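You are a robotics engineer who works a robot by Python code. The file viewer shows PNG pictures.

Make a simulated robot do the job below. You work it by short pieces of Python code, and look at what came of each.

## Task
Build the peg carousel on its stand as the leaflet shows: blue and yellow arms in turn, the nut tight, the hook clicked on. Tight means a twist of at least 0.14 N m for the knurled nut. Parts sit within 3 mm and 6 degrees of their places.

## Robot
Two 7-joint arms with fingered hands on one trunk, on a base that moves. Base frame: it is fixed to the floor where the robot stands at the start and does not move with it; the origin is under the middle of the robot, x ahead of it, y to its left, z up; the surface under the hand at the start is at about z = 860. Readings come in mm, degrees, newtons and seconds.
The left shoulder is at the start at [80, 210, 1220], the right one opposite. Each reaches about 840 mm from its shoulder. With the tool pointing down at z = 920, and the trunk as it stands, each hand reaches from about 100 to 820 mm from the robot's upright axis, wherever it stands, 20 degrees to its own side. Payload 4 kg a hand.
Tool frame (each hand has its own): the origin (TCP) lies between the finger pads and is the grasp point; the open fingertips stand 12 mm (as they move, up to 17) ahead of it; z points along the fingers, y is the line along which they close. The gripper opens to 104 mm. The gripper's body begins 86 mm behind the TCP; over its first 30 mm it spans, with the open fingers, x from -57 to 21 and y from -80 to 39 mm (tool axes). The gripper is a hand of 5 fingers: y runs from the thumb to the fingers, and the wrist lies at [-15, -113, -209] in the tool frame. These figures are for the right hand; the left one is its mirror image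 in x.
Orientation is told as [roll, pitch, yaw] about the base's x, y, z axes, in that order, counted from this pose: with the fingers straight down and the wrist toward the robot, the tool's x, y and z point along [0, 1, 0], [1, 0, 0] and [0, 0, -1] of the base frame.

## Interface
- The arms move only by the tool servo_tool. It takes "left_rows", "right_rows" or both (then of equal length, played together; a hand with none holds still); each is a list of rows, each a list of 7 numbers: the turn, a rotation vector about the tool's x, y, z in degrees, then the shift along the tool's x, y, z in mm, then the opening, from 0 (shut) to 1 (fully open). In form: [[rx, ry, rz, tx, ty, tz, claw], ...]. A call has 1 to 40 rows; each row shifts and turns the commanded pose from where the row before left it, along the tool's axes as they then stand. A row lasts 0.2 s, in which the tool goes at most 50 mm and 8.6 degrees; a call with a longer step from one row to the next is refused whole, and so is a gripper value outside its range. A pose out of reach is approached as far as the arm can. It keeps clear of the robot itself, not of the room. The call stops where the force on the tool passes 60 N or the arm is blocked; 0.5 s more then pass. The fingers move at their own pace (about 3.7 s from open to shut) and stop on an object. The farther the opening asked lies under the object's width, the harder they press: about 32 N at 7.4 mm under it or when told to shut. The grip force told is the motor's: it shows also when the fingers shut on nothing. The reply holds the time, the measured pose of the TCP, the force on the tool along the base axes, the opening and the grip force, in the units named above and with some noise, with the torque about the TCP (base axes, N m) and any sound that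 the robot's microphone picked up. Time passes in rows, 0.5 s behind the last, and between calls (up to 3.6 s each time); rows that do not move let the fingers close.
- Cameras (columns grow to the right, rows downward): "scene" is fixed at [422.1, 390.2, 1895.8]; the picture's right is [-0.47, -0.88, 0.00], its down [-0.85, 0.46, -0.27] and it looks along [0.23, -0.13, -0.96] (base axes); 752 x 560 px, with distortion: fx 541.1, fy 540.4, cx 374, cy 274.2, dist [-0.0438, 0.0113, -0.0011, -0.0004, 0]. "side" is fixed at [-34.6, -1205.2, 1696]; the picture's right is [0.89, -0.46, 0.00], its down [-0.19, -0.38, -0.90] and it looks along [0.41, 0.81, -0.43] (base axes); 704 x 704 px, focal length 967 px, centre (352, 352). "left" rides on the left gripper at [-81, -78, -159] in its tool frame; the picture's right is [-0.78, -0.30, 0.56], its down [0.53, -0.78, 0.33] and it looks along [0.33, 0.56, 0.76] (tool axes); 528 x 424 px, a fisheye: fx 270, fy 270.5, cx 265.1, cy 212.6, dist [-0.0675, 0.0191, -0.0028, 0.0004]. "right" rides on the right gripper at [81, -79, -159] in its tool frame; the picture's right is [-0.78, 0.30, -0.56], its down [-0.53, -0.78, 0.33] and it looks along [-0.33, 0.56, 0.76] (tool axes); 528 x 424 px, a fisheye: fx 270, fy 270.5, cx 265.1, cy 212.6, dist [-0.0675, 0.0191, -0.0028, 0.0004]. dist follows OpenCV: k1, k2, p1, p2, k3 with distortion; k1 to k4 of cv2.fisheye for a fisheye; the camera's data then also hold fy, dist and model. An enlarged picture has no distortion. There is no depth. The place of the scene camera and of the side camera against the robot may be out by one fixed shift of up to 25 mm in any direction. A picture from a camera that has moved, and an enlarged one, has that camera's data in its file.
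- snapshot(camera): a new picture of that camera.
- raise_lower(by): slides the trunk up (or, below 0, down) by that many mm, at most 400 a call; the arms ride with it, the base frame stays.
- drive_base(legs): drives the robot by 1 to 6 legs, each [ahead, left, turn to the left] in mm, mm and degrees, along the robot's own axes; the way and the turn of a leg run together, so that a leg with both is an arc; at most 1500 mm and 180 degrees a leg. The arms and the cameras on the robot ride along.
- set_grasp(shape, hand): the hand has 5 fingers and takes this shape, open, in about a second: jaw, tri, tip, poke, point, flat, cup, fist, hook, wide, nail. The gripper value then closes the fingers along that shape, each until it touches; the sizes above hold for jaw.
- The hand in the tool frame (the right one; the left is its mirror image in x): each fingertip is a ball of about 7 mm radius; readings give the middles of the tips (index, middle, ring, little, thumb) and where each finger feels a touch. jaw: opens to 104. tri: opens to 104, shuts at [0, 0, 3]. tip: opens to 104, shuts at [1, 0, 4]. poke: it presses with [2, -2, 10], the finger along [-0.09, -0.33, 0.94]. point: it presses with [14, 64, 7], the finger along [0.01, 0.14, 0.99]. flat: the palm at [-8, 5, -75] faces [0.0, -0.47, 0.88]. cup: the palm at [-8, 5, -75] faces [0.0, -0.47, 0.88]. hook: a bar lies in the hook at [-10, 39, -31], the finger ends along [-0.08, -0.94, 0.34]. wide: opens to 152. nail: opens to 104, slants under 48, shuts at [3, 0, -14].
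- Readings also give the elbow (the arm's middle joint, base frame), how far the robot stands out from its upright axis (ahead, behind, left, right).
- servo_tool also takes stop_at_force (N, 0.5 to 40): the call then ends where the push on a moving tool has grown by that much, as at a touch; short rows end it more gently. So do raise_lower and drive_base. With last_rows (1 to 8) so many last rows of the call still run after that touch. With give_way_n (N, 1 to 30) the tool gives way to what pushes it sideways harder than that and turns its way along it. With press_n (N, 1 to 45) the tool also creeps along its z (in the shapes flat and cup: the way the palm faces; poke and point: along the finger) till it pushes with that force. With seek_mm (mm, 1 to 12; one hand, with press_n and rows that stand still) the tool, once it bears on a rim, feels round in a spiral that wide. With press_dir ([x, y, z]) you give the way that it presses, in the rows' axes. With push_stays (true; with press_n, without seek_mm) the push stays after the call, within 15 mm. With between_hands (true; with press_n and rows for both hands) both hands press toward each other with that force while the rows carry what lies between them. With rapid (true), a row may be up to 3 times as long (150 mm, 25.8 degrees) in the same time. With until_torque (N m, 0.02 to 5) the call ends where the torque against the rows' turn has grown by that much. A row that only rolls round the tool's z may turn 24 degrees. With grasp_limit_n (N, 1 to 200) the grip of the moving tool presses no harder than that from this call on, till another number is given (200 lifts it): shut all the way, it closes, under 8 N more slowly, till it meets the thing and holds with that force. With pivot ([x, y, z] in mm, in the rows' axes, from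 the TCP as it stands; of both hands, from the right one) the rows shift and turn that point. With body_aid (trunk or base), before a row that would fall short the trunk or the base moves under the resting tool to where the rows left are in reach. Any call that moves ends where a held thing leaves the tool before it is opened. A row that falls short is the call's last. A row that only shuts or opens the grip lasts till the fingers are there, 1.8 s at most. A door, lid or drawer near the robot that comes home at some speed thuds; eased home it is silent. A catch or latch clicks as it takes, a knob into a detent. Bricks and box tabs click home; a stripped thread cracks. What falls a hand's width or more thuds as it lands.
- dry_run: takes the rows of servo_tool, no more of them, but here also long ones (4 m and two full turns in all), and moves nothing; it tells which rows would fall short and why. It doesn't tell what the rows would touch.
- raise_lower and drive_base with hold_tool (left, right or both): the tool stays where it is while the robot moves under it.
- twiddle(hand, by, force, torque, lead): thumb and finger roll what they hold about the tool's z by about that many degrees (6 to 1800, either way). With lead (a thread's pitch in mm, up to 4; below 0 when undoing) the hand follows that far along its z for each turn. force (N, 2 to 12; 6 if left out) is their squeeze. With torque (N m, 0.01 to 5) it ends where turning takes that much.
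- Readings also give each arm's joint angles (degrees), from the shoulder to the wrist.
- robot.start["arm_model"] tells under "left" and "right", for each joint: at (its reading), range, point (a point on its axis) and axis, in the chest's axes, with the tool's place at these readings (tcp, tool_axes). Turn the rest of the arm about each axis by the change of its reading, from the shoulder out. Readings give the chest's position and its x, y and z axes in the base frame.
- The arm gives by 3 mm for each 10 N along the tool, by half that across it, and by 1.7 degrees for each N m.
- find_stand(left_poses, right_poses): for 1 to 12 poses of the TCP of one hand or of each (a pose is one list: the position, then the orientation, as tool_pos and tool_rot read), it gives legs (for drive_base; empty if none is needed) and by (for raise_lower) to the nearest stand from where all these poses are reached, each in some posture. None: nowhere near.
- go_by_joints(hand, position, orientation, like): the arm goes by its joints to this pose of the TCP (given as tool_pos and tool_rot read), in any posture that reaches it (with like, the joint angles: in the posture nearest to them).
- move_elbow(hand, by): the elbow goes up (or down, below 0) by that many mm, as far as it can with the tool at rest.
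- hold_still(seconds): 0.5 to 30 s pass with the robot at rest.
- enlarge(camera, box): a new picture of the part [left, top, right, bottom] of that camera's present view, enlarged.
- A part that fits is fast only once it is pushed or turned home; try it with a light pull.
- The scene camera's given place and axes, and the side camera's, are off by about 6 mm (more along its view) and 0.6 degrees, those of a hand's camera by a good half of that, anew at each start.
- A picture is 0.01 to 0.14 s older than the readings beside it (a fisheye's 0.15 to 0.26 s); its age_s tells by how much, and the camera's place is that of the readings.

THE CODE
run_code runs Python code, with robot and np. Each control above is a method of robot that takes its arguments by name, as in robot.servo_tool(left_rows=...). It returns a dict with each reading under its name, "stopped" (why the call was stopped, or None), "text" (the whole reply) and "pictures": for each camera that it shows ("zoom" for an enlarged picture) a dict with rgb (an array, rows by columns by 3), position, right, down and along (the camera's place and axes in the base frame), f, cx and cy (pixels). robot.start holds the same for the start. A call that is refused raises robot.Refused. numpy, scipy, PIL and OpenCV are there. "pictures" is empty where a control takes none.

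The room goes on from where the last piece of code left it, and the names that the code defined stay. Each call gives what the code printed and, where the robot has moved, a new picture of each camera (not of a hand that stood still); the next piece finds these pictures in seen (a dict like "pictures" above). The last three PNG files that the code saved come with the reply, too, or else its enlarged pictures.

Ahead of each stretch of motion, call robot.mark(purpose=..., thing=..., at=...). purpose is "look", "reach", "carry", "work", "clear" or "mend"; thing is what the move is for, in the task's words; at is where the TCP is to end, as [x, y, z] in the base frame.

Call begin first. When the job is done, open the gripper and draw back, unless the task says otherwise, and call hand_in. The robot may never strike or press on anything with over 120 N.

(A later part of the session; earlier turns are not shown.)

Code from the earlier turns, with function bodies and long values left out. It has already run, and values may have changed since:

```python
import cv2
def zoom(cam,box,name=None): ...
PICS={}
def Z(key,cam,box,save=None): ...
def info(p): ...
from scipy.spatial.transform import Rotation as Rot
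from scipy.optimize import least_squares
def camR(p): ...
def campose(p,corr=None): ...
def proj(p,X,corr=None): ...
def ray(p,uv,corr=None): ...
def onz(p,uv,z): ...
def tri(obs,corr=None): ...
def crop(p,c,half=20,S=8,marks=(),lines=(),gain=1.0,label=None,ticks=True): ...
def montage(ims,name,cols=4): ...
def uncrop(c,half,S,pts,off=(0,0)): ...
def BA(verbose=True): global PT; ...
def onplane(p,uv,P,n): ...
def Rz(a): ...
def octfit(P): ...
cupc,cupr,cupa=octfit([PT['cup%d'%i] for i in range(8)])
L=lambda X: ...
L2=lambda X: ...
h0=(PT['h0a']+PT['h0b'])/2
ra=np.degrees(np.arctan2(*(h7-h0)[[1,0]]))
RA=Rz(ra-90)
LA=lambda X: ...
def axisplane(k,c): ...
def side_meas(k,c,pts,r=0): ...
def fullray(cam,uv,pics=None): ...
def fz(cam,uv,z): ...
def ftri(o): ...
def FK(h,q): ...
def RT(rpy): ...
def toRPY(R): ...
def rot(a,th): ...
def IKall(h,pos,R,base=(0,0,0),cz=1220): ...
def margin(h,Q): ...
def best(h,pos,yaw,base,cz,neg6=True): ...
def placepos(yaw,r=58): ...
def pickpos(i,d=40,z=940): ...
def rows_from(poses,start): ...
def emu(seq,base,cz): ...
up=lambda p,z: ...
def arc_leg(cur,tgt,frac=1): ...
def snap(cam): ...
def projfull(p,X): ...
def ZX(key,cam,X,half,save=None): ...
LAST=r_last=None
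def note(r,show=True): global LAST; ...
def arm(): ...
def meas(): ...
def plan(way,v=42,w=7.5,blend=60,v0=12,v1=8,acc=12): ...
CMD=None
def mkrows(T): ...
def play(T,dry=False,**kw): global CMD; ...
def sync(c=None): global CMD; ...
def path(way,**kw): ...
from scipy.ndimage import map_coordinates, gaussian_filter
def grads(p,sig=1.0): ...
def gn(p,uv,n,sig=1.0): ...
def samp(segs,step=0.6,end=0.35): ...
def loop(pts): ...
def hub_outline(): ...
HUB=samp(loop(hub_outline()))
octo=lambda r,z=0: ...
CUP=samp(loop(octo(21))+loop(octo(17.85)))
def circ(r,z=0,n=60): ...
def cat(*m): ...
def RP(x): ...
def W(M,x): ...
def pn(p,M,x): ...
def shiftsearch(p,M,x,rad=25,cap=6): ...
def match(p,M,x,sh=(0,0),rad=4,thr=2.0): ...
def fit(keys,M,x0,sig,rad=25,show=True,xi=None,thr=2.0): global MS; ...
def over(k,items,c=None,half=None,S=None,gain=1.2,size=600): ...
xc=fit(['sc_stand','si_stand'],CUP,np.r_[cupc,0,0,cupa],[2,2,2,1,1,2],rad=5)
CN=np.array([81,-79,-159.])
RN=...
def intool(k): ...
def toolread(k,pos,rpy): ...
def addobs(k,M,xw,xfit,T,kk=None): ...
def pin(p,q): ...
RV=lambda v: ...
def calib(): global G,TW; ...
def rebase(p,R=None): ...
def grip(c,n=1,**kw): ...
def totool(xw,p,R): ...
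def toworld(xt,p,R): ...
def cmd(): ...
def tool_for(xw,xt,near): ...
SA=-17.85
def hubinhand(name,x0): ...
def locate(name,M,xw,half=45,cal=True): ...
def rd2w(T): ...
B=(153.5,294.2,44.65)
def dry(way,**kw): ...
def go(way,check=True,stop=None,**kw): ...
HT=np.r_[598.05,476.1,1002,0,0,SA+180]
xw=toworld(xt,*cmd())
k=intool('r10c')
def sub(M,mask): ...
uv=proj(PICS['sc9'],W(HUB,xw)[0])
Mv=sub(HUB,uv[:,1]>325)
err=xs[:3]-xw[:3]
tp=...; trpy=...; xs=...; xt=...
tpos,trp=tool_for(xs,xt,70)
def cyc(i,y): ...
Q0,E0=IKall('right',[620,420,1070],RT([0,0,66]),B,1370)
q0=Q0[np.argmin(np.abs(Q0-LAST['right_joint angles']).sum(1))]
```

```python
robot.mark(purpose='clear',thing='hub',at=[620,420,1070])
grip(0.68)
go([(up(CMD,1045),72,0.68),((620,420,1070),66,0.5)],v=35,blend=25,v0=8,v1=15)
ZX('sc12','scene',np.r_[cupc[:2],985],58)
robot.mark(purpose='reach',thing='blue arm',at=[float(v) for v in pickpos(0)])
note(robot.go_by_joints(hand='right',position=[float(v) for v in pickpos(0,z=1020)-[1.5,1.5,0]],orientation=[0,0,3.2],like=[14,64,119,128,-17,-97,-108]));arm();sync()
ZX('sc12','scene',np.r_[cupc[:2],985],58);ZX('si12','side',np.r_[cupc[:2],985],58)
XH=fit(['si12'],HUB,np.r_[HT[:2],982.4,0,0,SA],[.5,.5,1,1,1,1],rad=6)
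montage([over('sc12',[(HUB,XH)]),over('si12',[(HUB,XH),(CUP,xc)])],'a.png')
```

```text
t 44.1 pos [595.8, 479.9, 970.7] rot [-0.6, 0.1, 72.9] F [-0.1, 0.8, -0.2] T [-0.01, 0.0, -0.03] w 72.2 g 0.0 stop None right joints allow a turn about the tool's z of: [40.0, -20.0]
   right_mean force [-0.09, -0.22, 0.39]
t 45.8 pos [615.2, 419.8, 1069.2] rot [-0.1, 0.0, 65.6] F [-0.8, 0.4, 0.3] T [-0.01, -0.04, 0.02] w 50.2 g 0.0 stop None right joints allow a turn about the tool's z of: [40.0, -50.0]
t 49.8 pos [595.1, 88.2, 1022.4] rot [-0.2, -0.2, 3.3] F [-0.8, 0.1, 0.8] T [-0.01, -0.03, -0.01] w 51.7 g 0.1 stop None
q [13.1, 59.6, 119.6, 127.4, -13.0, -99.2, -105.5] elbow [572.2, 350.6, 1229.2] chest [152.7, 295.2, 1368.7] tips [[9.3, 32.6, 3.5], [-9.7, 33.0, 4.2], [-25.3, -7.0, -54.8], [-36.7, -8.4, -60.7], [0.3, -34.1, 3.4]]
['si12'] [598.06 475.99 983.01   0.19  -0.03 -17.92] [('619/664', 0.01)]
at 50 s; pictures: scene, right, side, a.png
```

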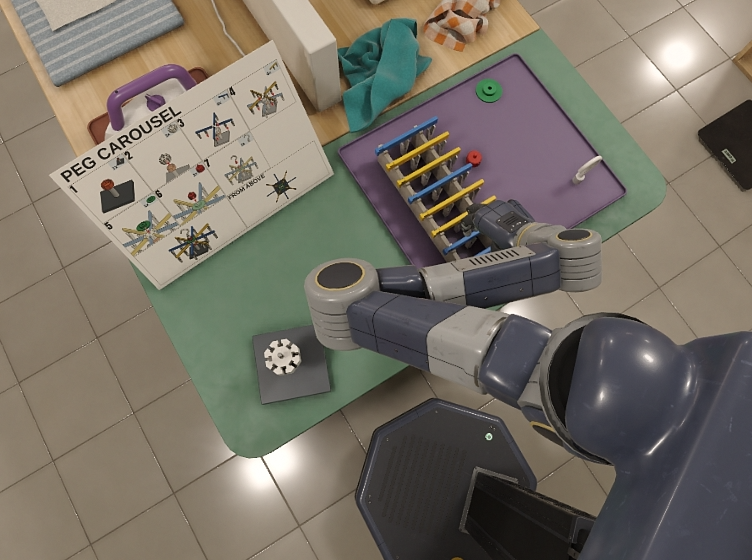

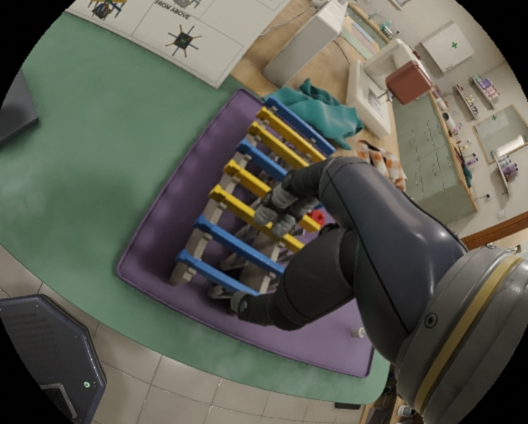

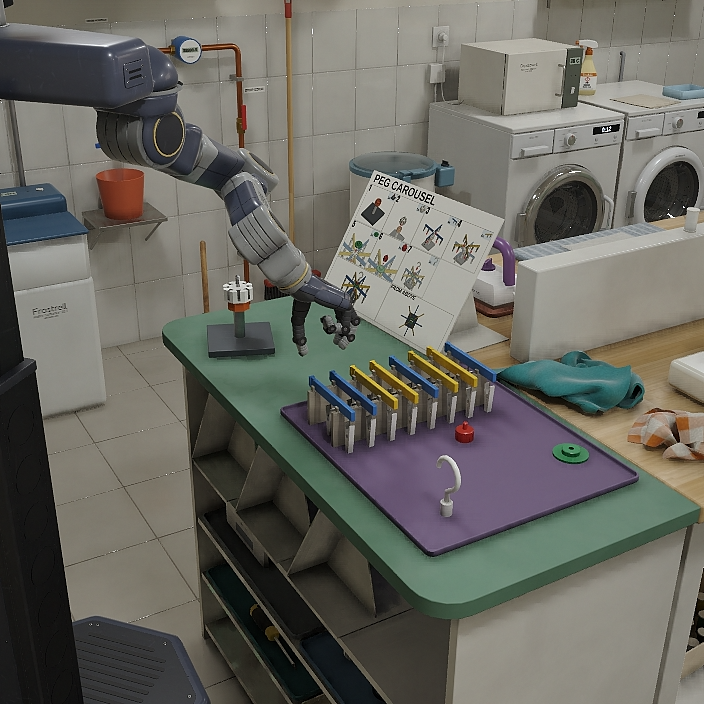

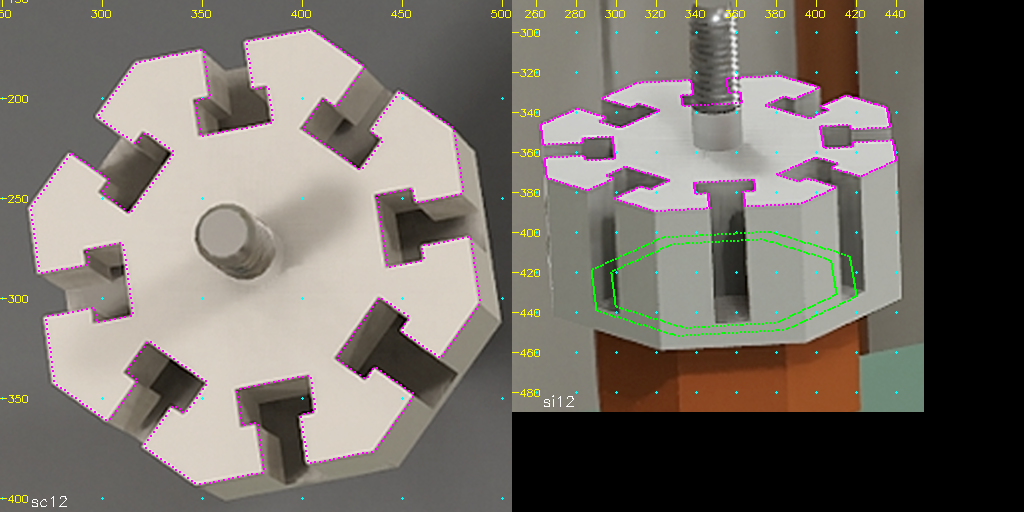

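```python
XH=fit(['si12','sc12'],HUB,XH,[.5,.5,1,1,1,1],rad=3)
for q in uncrop((195,270),55,6,[(857,277),(932,237),(948,264),(1090,183),(1140,256),(1000,342),(1017,369),(945,411)],(660,0)): print(LA(onz('sc_rackB',q,h0[2]))-[0,80,0])
def armmodel(key,x,xr=((17,138),),hl=4.35,hw=4.55,nw=2.55,bh=18,vert=True,zmax=16):
    c=RP(x).T@(campose(PICS[key])[1]-x[:3]);s=np.sign(c[1])
    T=[(13.5,-nw,0),(hl,-nw,0),(hl,-hw,0),(0,-hw,0),(0,hw,0),(hl,hw,0),(hl,nw,0),(13.5,nw,0)]
    M=[samp(list(zip(T[:-1],T[1:])),0.3)]
    if vert:
        V=[(0,s*hw),(hl,s*hw)]+([(0,-s*hw)] if c[0]<0 else [])
        M.append(samp([((a,b,-0.5),(a,b,-zmax)) for a,b in V],0.5))
    d=c[1:]-[0,-9];d/=np.linalg.norm(d);n=np.array([d[1],-d[0]]);r=1.5
    for sg in (1,-1):
        m=sg*n;e=np.array([np.sign(m[0])*(4-r),-bh/2+np.sign(m[1])*(bh/2-r)])+r*m
        M.append(samp([((a,*e),(b,*e)) for a,b in xr],1.0))
    return cat(*M)
def fitarm(keys,x0,sig,rad=10,xi=None,show=True,**kw):
    if isinstance(keys,str): keys=[keys]
    x0=np.array(x0,float);return fit(keys,[armmodel(k,x0,**kw) for k in keys],x0,sig,rad=rad,xi=xi,show=show)
XA=[]
for i in range(8):
    ks=['sc_rackB','si_rackB'] if i<4 else ['sc_rackA','si_rackA']
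    XA.append(fitarm(ks,np.r_[h0+RA[:,1]*40*i,0,0,ra-90],[1,1,1,1,.5,1],rad=4))
ZX('r13','right',XA[0][:3]+RA@[20,20,0],60);k=intool('r13');Tr=toolread('r13',LAST['right_tool_pos'],LAST['right_tool_rot'])
xa=fitarm(k,totool(XA[0],*rd2w(Tr)),[2,2,2,.3,.3,.3],rad=25,xr=((17,60),));xb=fitarm(k,totool(XA[1],*rd2w(Tr)),[2,2,2,.3,.3,.3],rad=25,xr=((17,80),))
print(toworld(xa,*rd2w(Tr))-XA[0],toworld(xb,*rd2w(Tr))-XA[1])
montage([over('si_rackB',[(armmodel('si_rackB',XA[0]),XA[0])],size=700),over(k,[(armmodel(k,xa),xa),(armmodel(k,xb),xb)],c=(220,250),half=170,size=700)],'a.png')
```

```text
['si12', 'sc12'] [598.21 476.24 982.9    0.23  -0.03 -17.88] [('621/664', 0.25), ('661/664', 0.25)]
[0.06 4.66 0.  ]
[4.9  4.45 0.  ]
[4.79 2.65 0.  ]
[14.14  2.5  -0.  ]
[14.13 -2.53  0.  ]
[ 4.72 -2.68  0.  ]
[ 4.65 -4.5   0.  ]
[-0.1  -4.46  0.  ]
['sc_rackB', 'si_rackB'] [594.86 129.22 945.9    0.92   0.17 -87.02] [('444/455', 0.22), ('406/425', 0.43)]
['sc_rackB', 'si_rackB'] [634.82 131.28 945.93   1.24   0.14 -87.05] [('434/455', 0.25), ('404/425', 0.47)]
['sc_rackB', 'si_rackB'] [674.77 133.36 945.91   1.23   0.2  -87.02] [('440/455', 0.23), ('404/425', 0.43)]
['sc_rackB', 'si_rackB'] [714.71 135.47 945.93   1.32   0.21 -87.  ] [('412/455', 0.26), ('404/425', 0.28)]
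['sc_rackA', 'si_rackA'] [754.63 137.55 946.01   1.82   0.11 -87.09] [('420/455', 0.25), ('404/425', 0.27)]
['sc_rackA', 'si_rackA'] [794.57 139.6  946.     1.85   0.16 -87.05] [('427/455', 0.25), ('405/425', 0.26)]
['sc_rackA', 'si_rackA'] [834.52 141.65 945.93   2.12   0.11 -87.08] [('429/455', 0.25), ('402/425', 0.27)]
['sc_rackA', 'si_rackA'] [874.39 143.77 946.     2.74   0.15 -87.1 ] [('435/455', 0.29), ('402/425', 0.51)]
['r13t'] [  39.33    0.18   76.08 -179.22   -0.26 -179.75] [('249/299', 0.22)]
['r13t'] [  38.9    41.47   77.85 -178.85   -0.33 -179.81] [('293/339', 0.22)]
[ 0.25 -0.43 -0.77  0.04 -0.1  -0.19] [ 1.55 -0.73 -2.44  0.09 -0.   -0.11]
at 50 s; pictures: a.png
```

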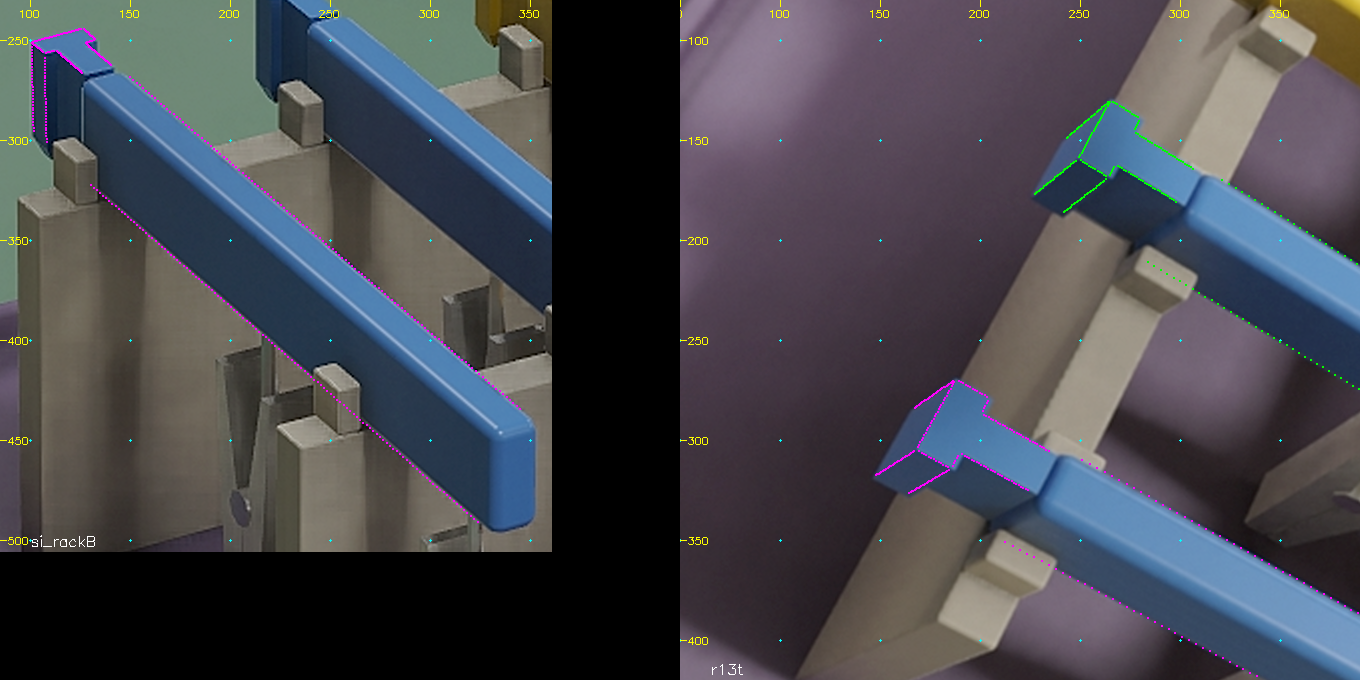

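```python
DIM=np.array([4.6,4.55,2.55,3.6,18,1.5])
def armmodel(key,x,xr=((17,138),),vert=True,zmax=15,dim=None,head=True):
    hl,hw,nw,bw,bh,r=DIM if dim is None else dim
    c=RP(x).T@(campose(PICS[key])[1]-x[:3]);s=np.sign(c[1])
    def seg(a,b,n):
        a=np.array(a,float);b=np.array(b,float);L=np.linalg.norm(b-a);d=(b-a)/L;return a+np.linspace(.4,L-.4,n)[:,None]*d,np.tile(d,(n,1))
    T=[(13.5,-nw,0),(hl,-nw,0),(hl,-hw,0),(0,-hw,0),(0,hw,0),(hl,hw,0),(hl,nw,0),(13.5,nw,0)]
    M=[seg(a,b,n) for a,b,n in zip(T[:-1],T[1:],(24,4,12,26,12,4,24))] if head else []
    if vert and head:
        M+=[seg((a,b,0),(a,b,-zmax),28) for a,b in [(0,s*hw),(hl,s*hw)]+([(0,-s*hw)] if c[0]<0 else [])]
    d=c[1:]-[0,-9];d/=np.linalg.norm(d);n=np.array([d[1],-d[0]])
    for sg in (1,-1):
        m=sg*n;e=np.array([np.sign(m[0])*(bw-r),-bh/2+np.sign(m[1])*(bh/2-r)])+r*m
        M+=[seg((a,*e),(b,*e),int(b-a)) for a,b in xr]
    return cat(*M)
items=[]
for i in range(8):
    x=XA[i].copy();x[3]=0;x[4]=0.1;x[5]=-87.04
    for kk in (['sc_rackB','si_rackB','r0b','l0c'] if i<3 else ['sc_rackA','si_rackA','r0c'] if i>3 else []): items.append([kk,x.copy(),((24,95),(108,138))])
items+=[[k,np.r_[xa[:3],totool(np.r_[0,0,0,0,.1,-87.04],*rd2w(Tr))[3:]],((24,60),)],[k,np.r_[xa[:3]+RP(xa)[:,1]*40,totool(np.r_[0,0,0,0,.1,-87.04],*rd2w(Tr))[3:]],((24,75),)]]
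sh=np.zeros((len(items),3))
for rr in (4,2.5,2):
    ms=[match(PICS[kk],armmodel(kk,x,xr),x,s[:2],rr) for (kk,x,xr),s in zip(items,sh)]
    def res(v):
        o=[(v[5:6]-1.5)/.2]
        for (kk,x,xr),(i,q,n),s in zip(items,ms,v[6:].reshape(-1,3)):
            o.append(((proj(PICS[kk],W(armmodel(kk,x,xr,dim=v[:6]),x+[0,0,0,0,0,s[2]])[0][i])+s[:2]-q)*n).sum(1))
        return np.concatenate(o)
    s=least_squares(res,np.r_[DIM,sh.ravel()],loss='soft_l1',f_scale=.5,max_nfev=8);DIM=s.x[:6];sh=s.x[6:].reshape(-1,3);print(DIM,np.median(np.abs(s.fun)))
for i in range(8):
    ks=['sc_rackB','si_rackB'] if i<4 else ['sc_rackA','si_rackA']
    XA[i]=fitarm(ks,np.r_[h0+RA[:,1]*40*i,0,0,ra-90],[1,1,1,1,.5,1],rad=4,xr=((24,95),(108,138)))
```

```text
[ 4.85  4.54  2.55  3.88 17.85  1.82] 0.1687752646420843
[ 4.84  4.54  2.55  3.89 17.86  1.85] 0.18410309241614017
[ 4.83  4.54  2.55  3.89 17.85  1.85] 0.1813455395119678
['sc_rackB', 'si_rackB'] [594.94 129.36 945.86  -0.23   0.09 -86.97] [('383/392', 0.24), ('355/364', 0.01)]
['sc_rackB', 'si_rackB'] [634.92 131.41 945.88  -0.13   0.07 -87.  ] [('383/392', 0.25), ('354/364', 0.23)]
['sc_rackB', 'si_rackB'] [674.87 133.49 945.86  -0.12   0.11 -86.97] [('381/392', 0.01), ('356/364', 0.24)]
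['sc_rackB', 'si_rackB'] [714.81 135.57 945.89  -0.14   0.14 -86.95] [('366/392', 0.01), ('353/364', 0.25)]
['sc_rackA', 'si_rackA'] [754.73 137.66 945.98   0.13   0.1  -87.  ] [('384/392', 0.24), ('358/364', 0.24)]
['sc_rackA', 'si_rackA'] [794.71 139.72 945.94   0.08   0.13 -86.98] [('387/392', 0.02), ('357/364', 0.24)]
['sc_rackA', 'si_rackA'] [834.65 141.79 945.88   0.15   0.09 -86.98] [('387/392', 0.23), ('354/364', 0.23)]
['sc_rackA', 'si_rackA'] [874.55 143.91 945.96   0.64   0.11 -87.03] [('389/392', 0.24), ('356/364', 0.24)]
at 50 s; pictures: none, as the robot has not moved
```

```python
XA=[np.r_[x[:3],0,0.1,-86.99] for x in XA]
INRACK=set(range(8))
def pickpos(i,d=40,z=942.8): return np.r_[(XA[i][:3]+RP(XA[i])[:,0]*d)[:2],z]
def curread(name): return rd2w(toolread(name,LAST['right_tool_pos'],LAST['right_tool_rot']))
def loc_rack(i):
    ZX('rk','right',XA[i][:3]+RA@[15,12,0],70);k=intool('rk');Tr=curread('rk');x0=totool(XA[i],*Tr)
    Ms=[armmodel(k,x0,xr=((24,32),))]
    for j in (i-1,i+1):
        if j in INRACK:
            m=armmodel(k,totool(XA[j],*Tr),xr=((24,32),));Ms.append((m[0]+RP(XA[i]).T@(XA[j][:3]-XA[i][:3]),m[1]))
    M=cat(*Ms);x=fit(k,M,x0,[2,2,1.5,.2,.2,.2],rad=20)
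    p,rpy=tool_for(XA[i],x,CMD[5]);print('TCP',p,rpy,'-read',p-Tr[0],'-cmd',p-CMD[:3])
    global DBG;DBG=over(k,[(M,x)],c=(264,264),half=264)
    if np.linalg.norm(p-Tr[0])>5: raise RuntimeError('bad fit')
    rebase(p,RT(rpy))
loc_rack(0)
go([(pickpos(0,z=962),3,0.15)],v=14,v0=8,v1=4,acc=4);arm()
loc_rack(0)
ZX('s','side',CMD[:3],58)
montage([DBG,crop('s',(352,352),264,1)],'a.png')
```

```text
['rkt'] [  39.69   -0.47   74.12  179.98   -0.24 -179.91] [('369/412', 0.24)]
TCP [ 597.52   89.93 1020.08] [-0.14 -0.02  3.1 ] -read [ 0.76  0.19 -1.26] -cmd [ 2.42  1.73 -2.32]
t 51.7 pos [595.4, 86.8, 963.0] rot [-0.2, -0.1, 3.3] F [-0.6, -0.4, -0.1] T [-0.02, 0.01, -0.01] w 17.2 g 1.6 stop None right joints allow a turn about the tool's z of: [80.0, -80.0]
q [11.8, 56.3, 129.0, 119.2, -5.8, -91.2, -109.8] elbow [565.1, 348.5, 1212.7] chest [152.7, 295.2, 1368.6] tips [[9.7, 15.5, 4.3], [-8.9, 15.5, 3.9], [-25.3, -7.0, -54.8], [-36.5, -7.9, -62.0], [0.2, -16.0, 2.5]]
['rkt'] [  40.1     0.59   17.39  180.13   -0.2  -180.03] [('386/412', 0.19)]
TCP [596.47  89.31 963.32] [-0.1   0.13  2.98] -read [-0.22  0.55  0.56] -cmd [-0.57 -0.1   1.32]
at 52 s; pictures: scene, right, side, a.png
```

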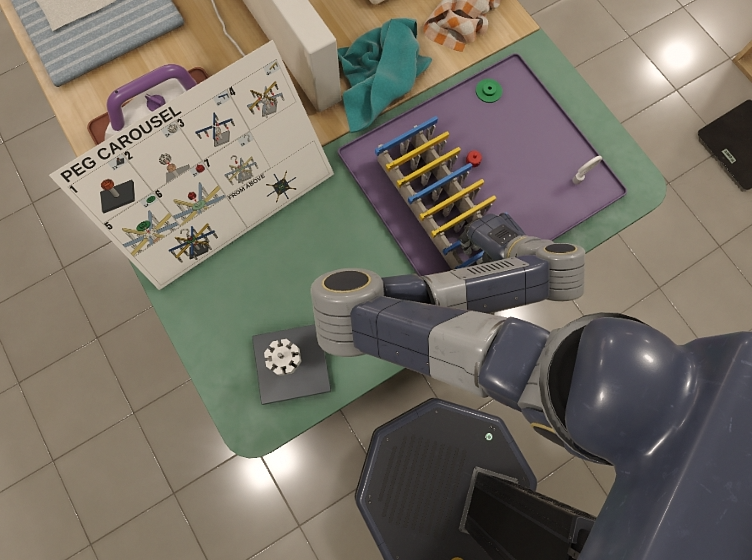

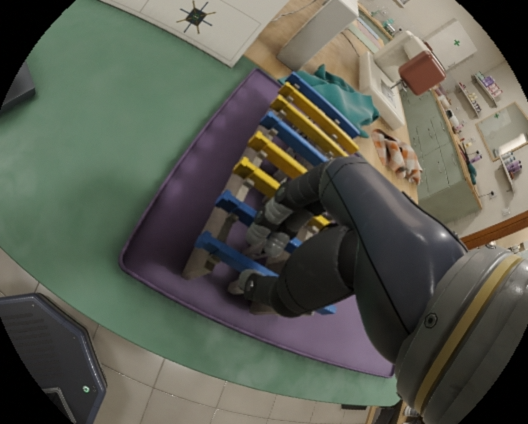

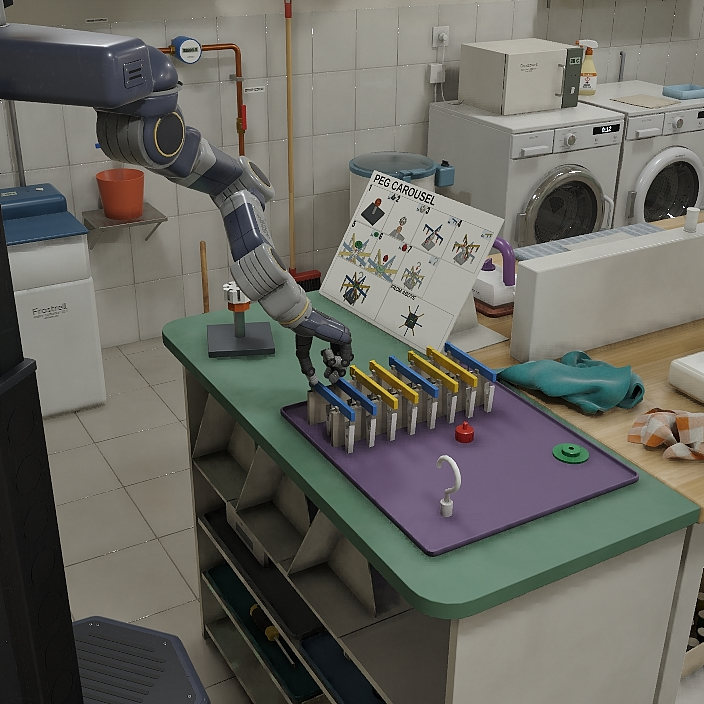

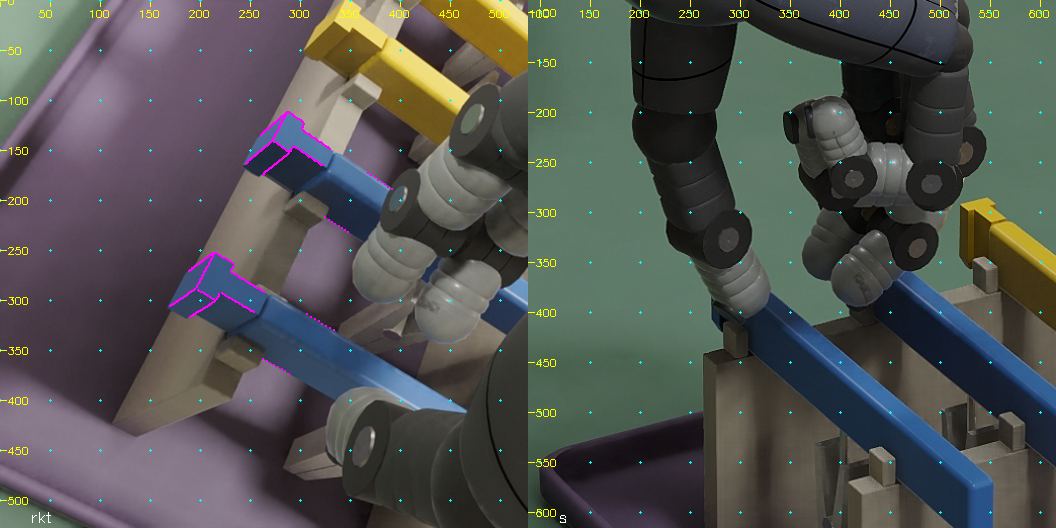

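```python
def arminhand(x0,name='ih',sig=(2,2,.7,3,3,3),rad=15):
    Xw=toworld(x0,*cmd())
    ZX(name,'right',Xw[:3]+RP(Xw)@[28,0,-6],68);k=intool(name)
    x=fitarm(k,x0,sig,rad=rad,xr=((17,60),));x=fitarm(k,x0,sig,rad=0,xi=x,show=False,xr=((17,60),))
    global DBG;DBG=over(k,[(armmodel(k,x,xr=((17,60),)),x)],c=(264,264),half=264)
    return x
robot.mark(purpose='reach',thing='blue arm',at=[float(v) for v in pickpos(0)])
go([(pickpos(0,z=955),3,0.15),(pickpos(0),3,0.15)],v=6,v0=5,v1=2,acc=3,blend=4,stop=4)
if not LAST['stopped']:
    xa=arminhand(totool(XA[0],*cmd()))
    grip(0,1,grasp_limit_n=12);arm()
    xa=arminhand(xa);print(toworld(xa,*cmd())-XA[0])
ZX('s','side',CMD[:3],58)
xs=fitarm('s',XA[0],[1,.3,.3,2,2,2],xr=((65,95),(108,138)));print(xs-XA[0])
montage([DBG,over('s',[(armmodel('s',xs),xs)],c=(380,380),half=264)],'a.png')
```

```text
t 53.1 pos [595.7, 88.4, 942.5] rot [0.2, -0.3, 3.3] F [-1.2, -0.4, 0.8] T [0.01, -0.03, 0.03] w 14.5 g 0.0 stop None right joints allow a turn about the tool's z of: [80.0, -80.0]
   right_touch [None, [-7.6, 36.9, -4.1], None, None, None]
['iht'] [ 40.1    0.72  -2.02 179.78   0.18 180.03] [('236/276', 0.22)]
t 54.6 pos [596.1, 88.5, 942.2] rot [0.2, -0.3, 3.3] F [0.0, 0.5, 0.6] T [0.01, -0.06, 0.0] w 4.3 g 12.2 stop None right joints allow a turn about the tool's z of: [80.0, -80.0]
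   right_mean force [-0.02, 0.0, 0.23]
   right_touch [[8.0, 5.1, 3.2], [-8.7, 3.9, 4.1], None, None, [-0.5, -4.1, 2.7]]
q [11.9, 54.6, 131.3, 115.7, -3.5, -89.0, -110.9] elbow [557.9, 346.8, 1207.0] chest [152.7, 295.3, 1368.6] tips [[8.0, 9.0, 3.9], [-8.7, 8.6, 4.6], [-24.9, -6.8, -60.9], [-35.2, -7.7, -66.6], [-1.2, -10.0, 3.3]]
['iht'] [ 39.63   1.34  -1.78 177.36   0.09 180.32] [('235/276', 0.18)]
[ 1.37 -0.3  -1.29 -2.66 -0.19 -0.33]
['s'] [595.53 129.48 946.13  -2.2    0.14 -87.28] [('133/282', 0.32)]
[ 0.59  0.12  0.27 -2.2   0.04 -0.29]
at 55 s; pictures: scene, right, side, a.png
```

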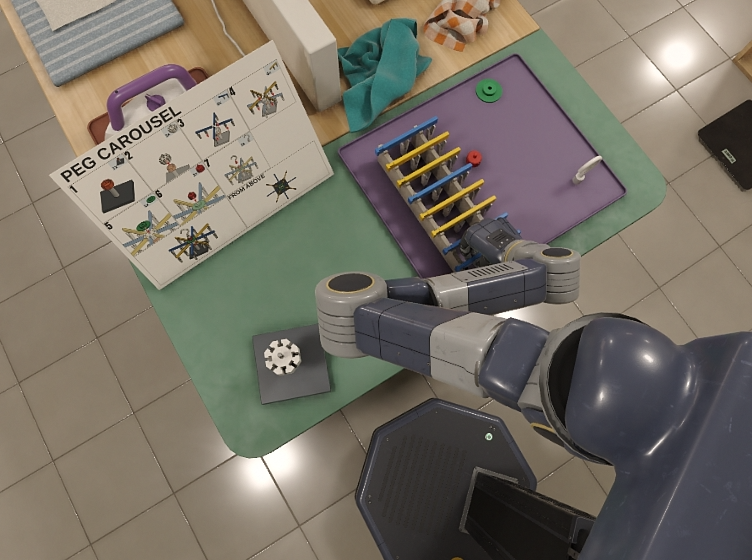

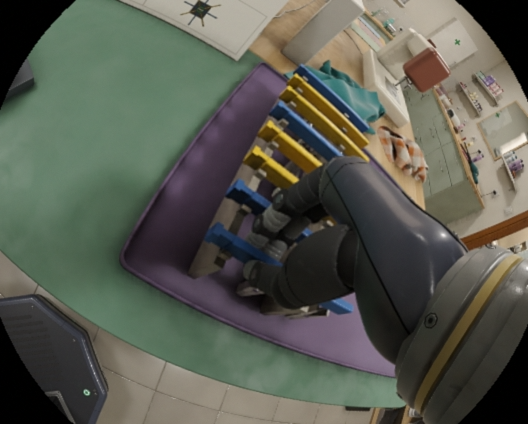

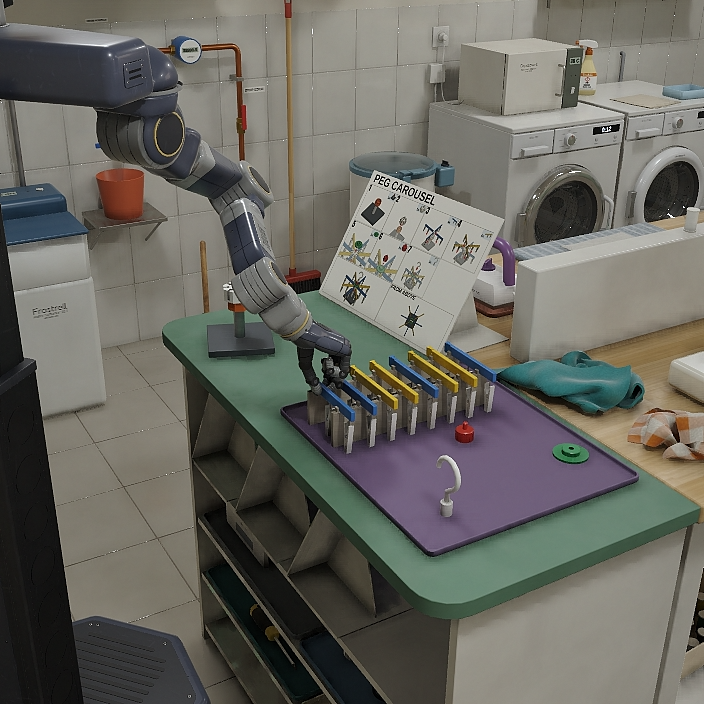

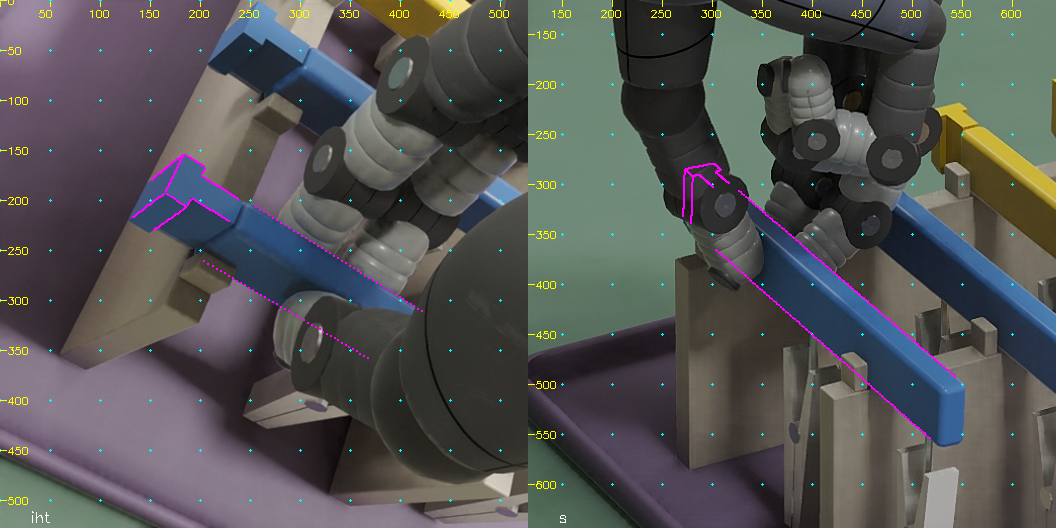

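```python
robot.mark(purpose='carry',thing='blue arm',at=[float(v) for v in up(placepos(-17.85,57),980)])
go([(pickpos(0,z=960),3,0)],v=6,v0=3,v1=5,acc=3);arm()
xa=arminhand(xa)
ZX('s','side',CMD[:3],58)
xs=fitarm('s',toworld(xa,*cmd()),[1,.3,1,2,2,2],xr=((65,138),));print(toworld(xa,*cmd()))
montage([DBG,over('s',[(armmodel('s',xs),xs)],c=(380,380),half=264)],'a.png')
```

```text
t 55.9 pos [596.4, 87.0, 958.2] rot [0.2, -0.3, 3.2] F [0.2, 0.9, -0.9] T [0.02, -0.05, 0.01] w 4.4 g 11.7 stop None right joints allow a turn about the tool's z of: [80.0, -40.0]
   right_touch [[8.5, 4.2, 3.5], [-8.4, 4.4, 3.8], None, None, [0.3, -4.3, 2.8]]
q [12.2, 55.8, 129.5, 118.0, -5.2, -90.8, -110.0] elbow [560.4, 349.3, 1211.2] chest [153.5, 294.0, 1370.4] tips [[9.7, 9.0, 3.9], [-8.7, 8.6, 4.6], [-25.1, -5.3, -65.3], [-37.3, -6.1, -70.1], [0.2, -9.2, 3.2]]
['iht'] [ 39.3    2.41  -2.53 177.07  -2.04 181.18] [('229/276', 0.23)]
['s'] [598.66 128.68 961.45  -3.23   2.76 -87.75] [('172/308', 0.24)]
[597.39 128.79 962.53  -2.94   2.03 -88.18]
at 56 s; pictures: scene, right, side, a.png
```

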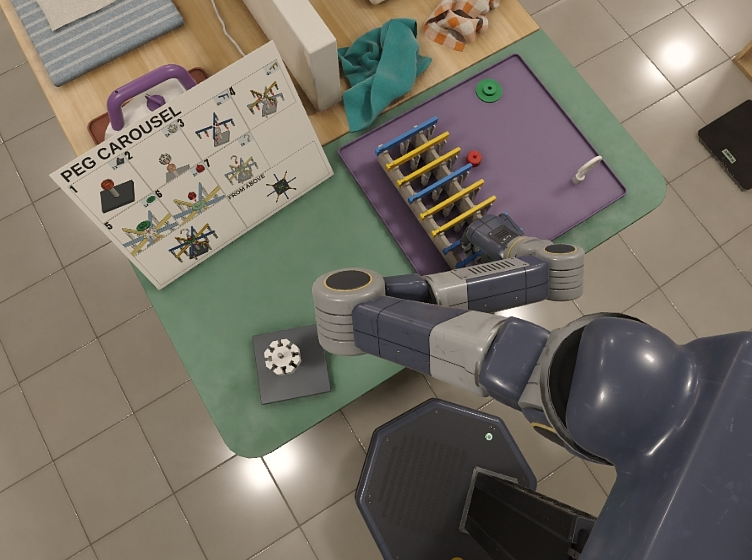

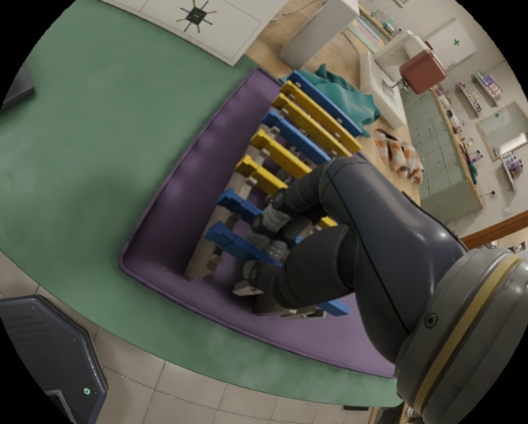

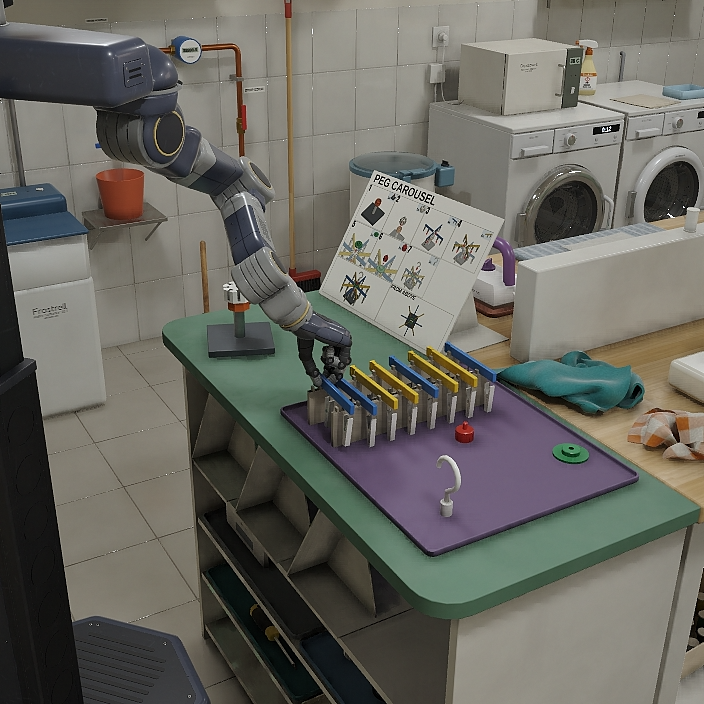

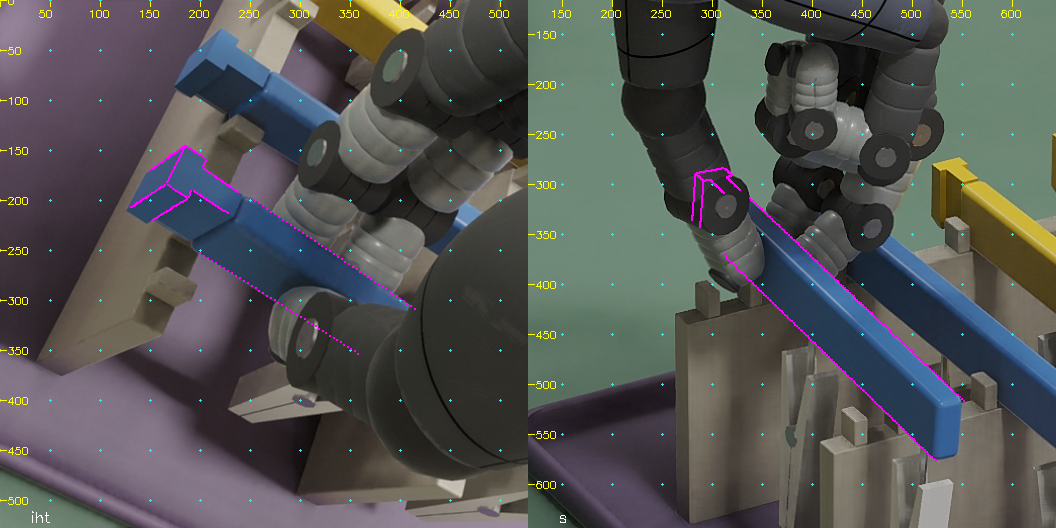

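```python
def slot(y,h=0,X=None):
    X=XH if X is None else X
    kk=round((y-90-X[5])/45);R=RP(X)@Rz(45*kk)
    return np.r_[X[:3]+R@[16.73,0,h],Rot.from_matrix(R).as_euler('xyz',degrees=True)]
def rel(a,b): return totool(a,b[:3],RP(b))
def measure_at_slot(y,xa0,rad=20,ext=('side','scene'),hubsig=(2,2,2,.5,.5,.5)):
    global DBG,XT
    Xw=toworld(xa0,*cmd())
    ZX('sl','right',(Xw[:3]+RP(Xw)@[25,0,0]+XH[:3])/2,75);k=intool('sl');Tr=curread('sl')
    xa=fitarm(k,xa0,(1.5,1.5,.6,3,3,3),rad=12,xr=((17,60),));xa=fitarm(k,xa0,(1.5,1.5,.6,3,3,3),rad=0,xi=xa,show=False,xr=((17,60),))
    # hub edges not hidden by the arm
    box=np.array([[a,b,c] for a in (-.5,80) for b in (-5,5) for c in (.5,-20.5)])@RP(xa).T+xa[:3]
    hull=cv2.convexHull(proj(PICS[k],box).astype(np.float32));x0=totool(XH,*Tr)
    Mh=sub(HUB,np.array([cv2.pointPolygonTest(hull,(float(u),float(v)),True)<-3 for u,v in proj(PICS[k],W(HUB,x0)[0])]))
    XT=fit(k,Mh,x0,hubsig,rad=rad)
    p,rpy=tool_for(XH,XT,CMD[5]);print('TCP',p,rpy,'-read',p-Tr[0],(rpy-toRPY(Tr[1])+180)%360-180,'-cmd',p-CMD[:3],rpy-CMD[3:6])
    ims=[over(k,[(armmodel(k,xa,xr=((17,60),)),xa),(Mh,XT)],c=(264,264),half=264)]
    Xw=toworld(xa,p,RT(rpy));print('arm in slot frame (hand cam)',rel(Xw,slot(y)))
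    q=dict(PICS[k]);R=RT(rpy);q.update(position=R@CN+p,right=R@RN[:,0],down=R@RN[:,1],along=R@RN[:,2]);PICS['slw']=q
    ks=['slw'];Ms=[armmodel('slw',Xw,xr=((17,60),))]
    for c in ext:
        ZX(c,c,Xw[:3]+RP(Xw)@[55,0,-10],58);ks.append(c);Ms.append(colmask(c,armmodel(c,Xw),Xw))
    if ext:
        X2=fit(ks,Ms,Xw,[1,1,1,2,2,2],rad=0);print('arm in slot frame (all)',rel(X2,slot(y)))
        ims+=[over(c,[(m,X2),(HUB,XH)],c=np.array(PICS[c]['rgb'].shape[1::-1])/2,half=264) for c,m in zip(ks[1:],Ms[1:])]
        xa=totool(X2,p,R)
    montage(ims,'a.png')
    return xa,p,rpy
def colmask(k,M,x):
    hsv=cv2.cvtColor(PICS[k]['rgb'],cv2.COLOR_RGB2HSV);h,s=hsv[...,0],hsv[...,1]
    m=((((h>95)&(h<112))|((h>17)&(h<32)))&(s>140)).astype(np.uint8);m=cv2.dilate(cv2.erode(m,np.ones((3,3))),np.ones((11,11)))
    uv=proj(PICS[k],W(M,x)[0]);ok=map_coordinates(m,[uv[:,1],uv[:,0]],order=0)>0;ok[:2]=True;return sub(M,ok)
Y=-17.85
xa[4]-=0.6;xa[5]-=0.4
tp,trpy=tool_for(slot(Y,26),xa,Y);print(tp,trpy)
go([(up(CMD,1040),3,0),(up(tp,1040),trpy,0),(tp,trpy,0)],v=36,blend=[22,30],v0=10,v1=4,acc=8);arm()
xa,p,rpy=measure_at_slot(Y,xa)
```

```text
[ 579.18  423.29 1007.86] [ -2.44  -2.94 -17.11]
Traceback (most recent call last):
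  File "code43", line 36, in <module>
    go([(up(CMD,1040),3,0),(up(tp,1040),trpy,0),(tp,trpy,0)],v=36,blend=[22,30],v0=10,v1=4,acc=8);arm()
    ~~^^^^^^^^^^^^^^^^^^^^^^^^^^^^^^^^^^^^^^^^^^^^^^^^^^^^^^^^^^^^^^^^^^^^^^^^^^^^^^^^^^^^^^^^^^^
  File "code34", line 5, in go
    if not d.startswith('every'): raise RuntimeError(d)
                                  ^^^^^^^^^^^^^^^^^^^^^
RuntimeError: right hand would fall short: row 12 (row 12: the arm would meet the robot's body; short by 33.0 mm and 2.0 degrees; another posture of the arm reaches the last pose; with body_aid the robot looks for a place from which the rows are in reach)
right fingertips at the last pose, as now bent (base frame): [[588.0, 427.0, 1004.0], [582.0, 410.0, 1005.0], [562.0, 402.0, 1073.0], [558.0, 391.0, 1079.0], [568.0, 424.0, 1004.0]]
at 56 s; pictures: scene, side
```

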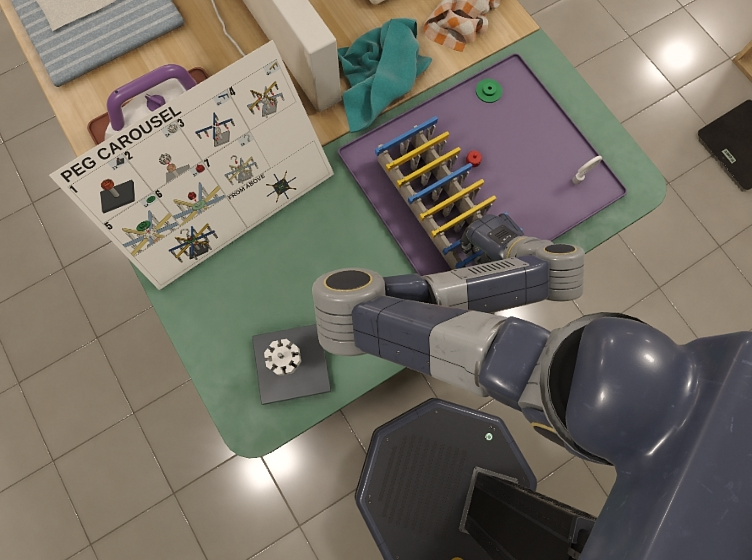

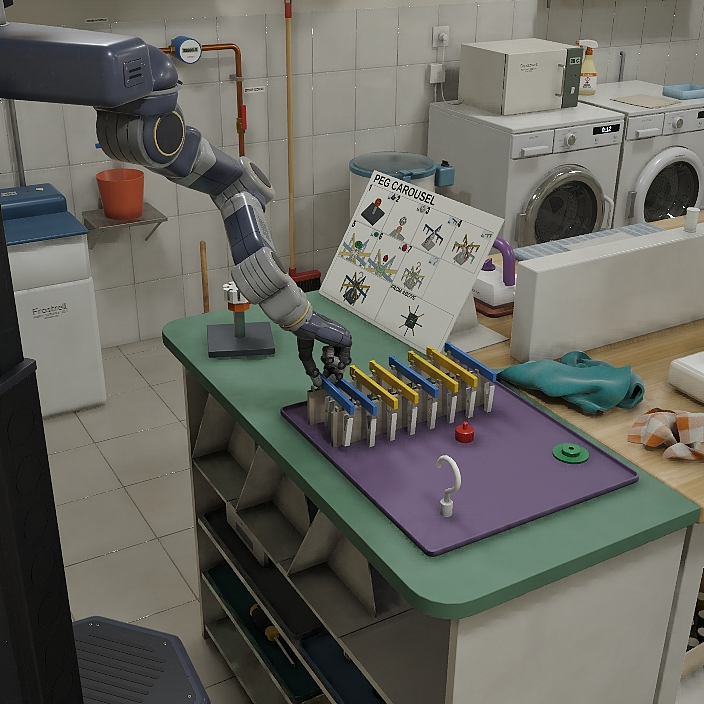

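```python
def cyc(i,y,mx=690,z=1085):
    mid=np.array([max(mx,(pickpos(i)[0]+placepos(y)[0])/2),270,z])
    return [(pickpos(i,z=1000),3),(pickpos(i),3),(pickpos(i,z=1045),3),(mid,(3+y)/2),(up(placepos(y),z),y),(placepos(y),y),(up(placepos(y),1030),y),(up(mid,1030),(3+y)/2)]
for mx in (630,670,710):
    print(mx,dry(cyc(0,-17.85,mx,1040)[2:]+cyc(1,72.15,mx)+cyc(4,-107.85,mx)+cyc(7,162.15,mx)))
```

```text
Traceback (most recent call last):
  File "code44", line 5, in <module>
    print(mx,dry(cyc(0,-17.85,mx,1040)[2:]+cyc(1,72.15,mx)+cyc(4,-107.85,mx)+cyc(7,162.15,mx)))
             ~~~^^^^^^^^^^^^^^^^^^^^^^^^^^^^^^^^^^^^^^^^^^^^^^^^^^^^^^^^^^^^^^^^^^^^^^^^^^^^^^
  File "code33", line 10, in dry
    return robot.dry_run(right_rows=rows_from(ps,cmd()))['text'].split('\nright fingertips')[0]
           ~~~~~~~~~~~~~^^^^^^^^^^^^^^^^^^^^^^^^^^^^^^^^
Refused: row 28 goes too far
at 56 s; pictures: scene, side
```

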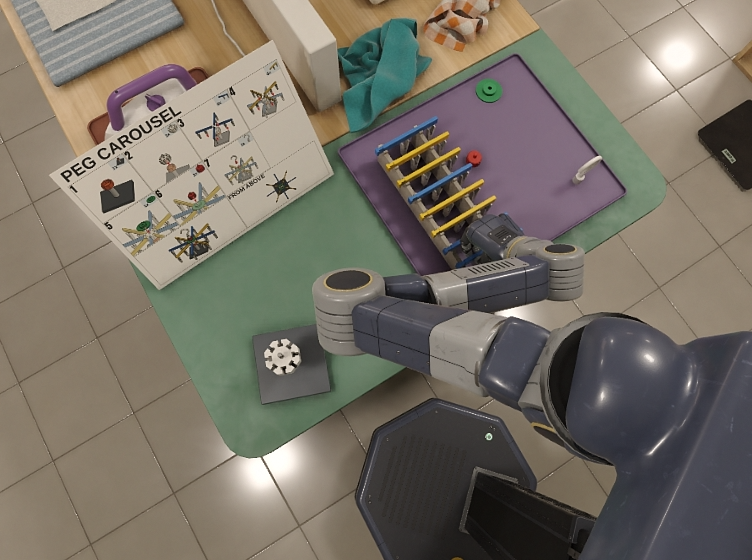

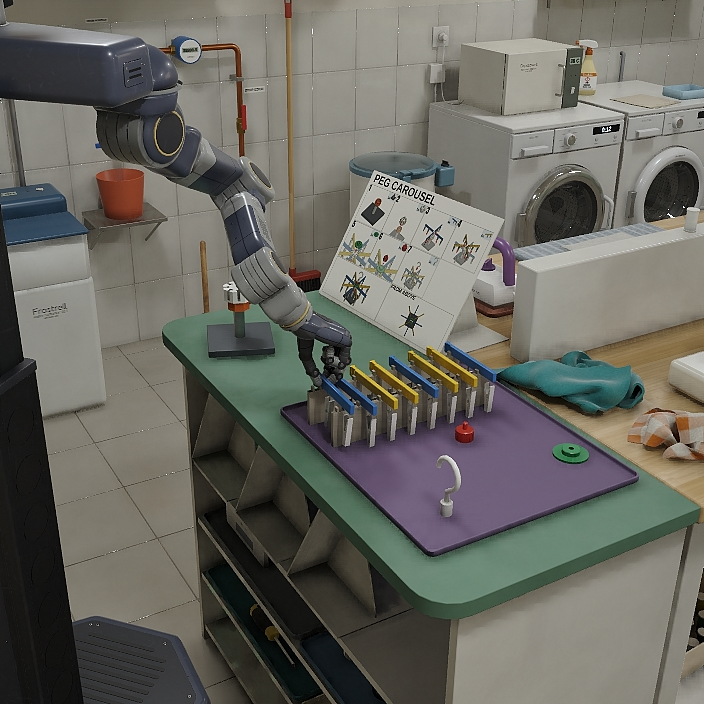

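```python
for mx in (630,670,710):
    print(mx,dry(cyc(0,-17.85,mx,1040)[2:]+cyc(1,72.15,mx)+cyc(4,-107.85,mx))[:150])
    print(mx,dry(cyc(0,-17.85,mx,1040)[2:]+cyc(7,-107.85,mx)+cyc(4,162.15,mx))[:150])
```

```text
630 right hand would fall short: row 18, 19, 20, 21, 22 (row 18: joint 2, 6 at its end (1 is at the shoulder); short by 33.0 mm and 9.0 degrees; another p
630 every row is in reach
670 right hand would fall short: row 18, 19, 20, 21, 22 (row 18: joint 2, 6 at its end (1 is at the shoulder); short by 27.0 mm and 7.0 degrees; another p
670 every row is in reach
710 every row is in reach
710 every row is in reach
at 56 s; pictures: scene, side
```

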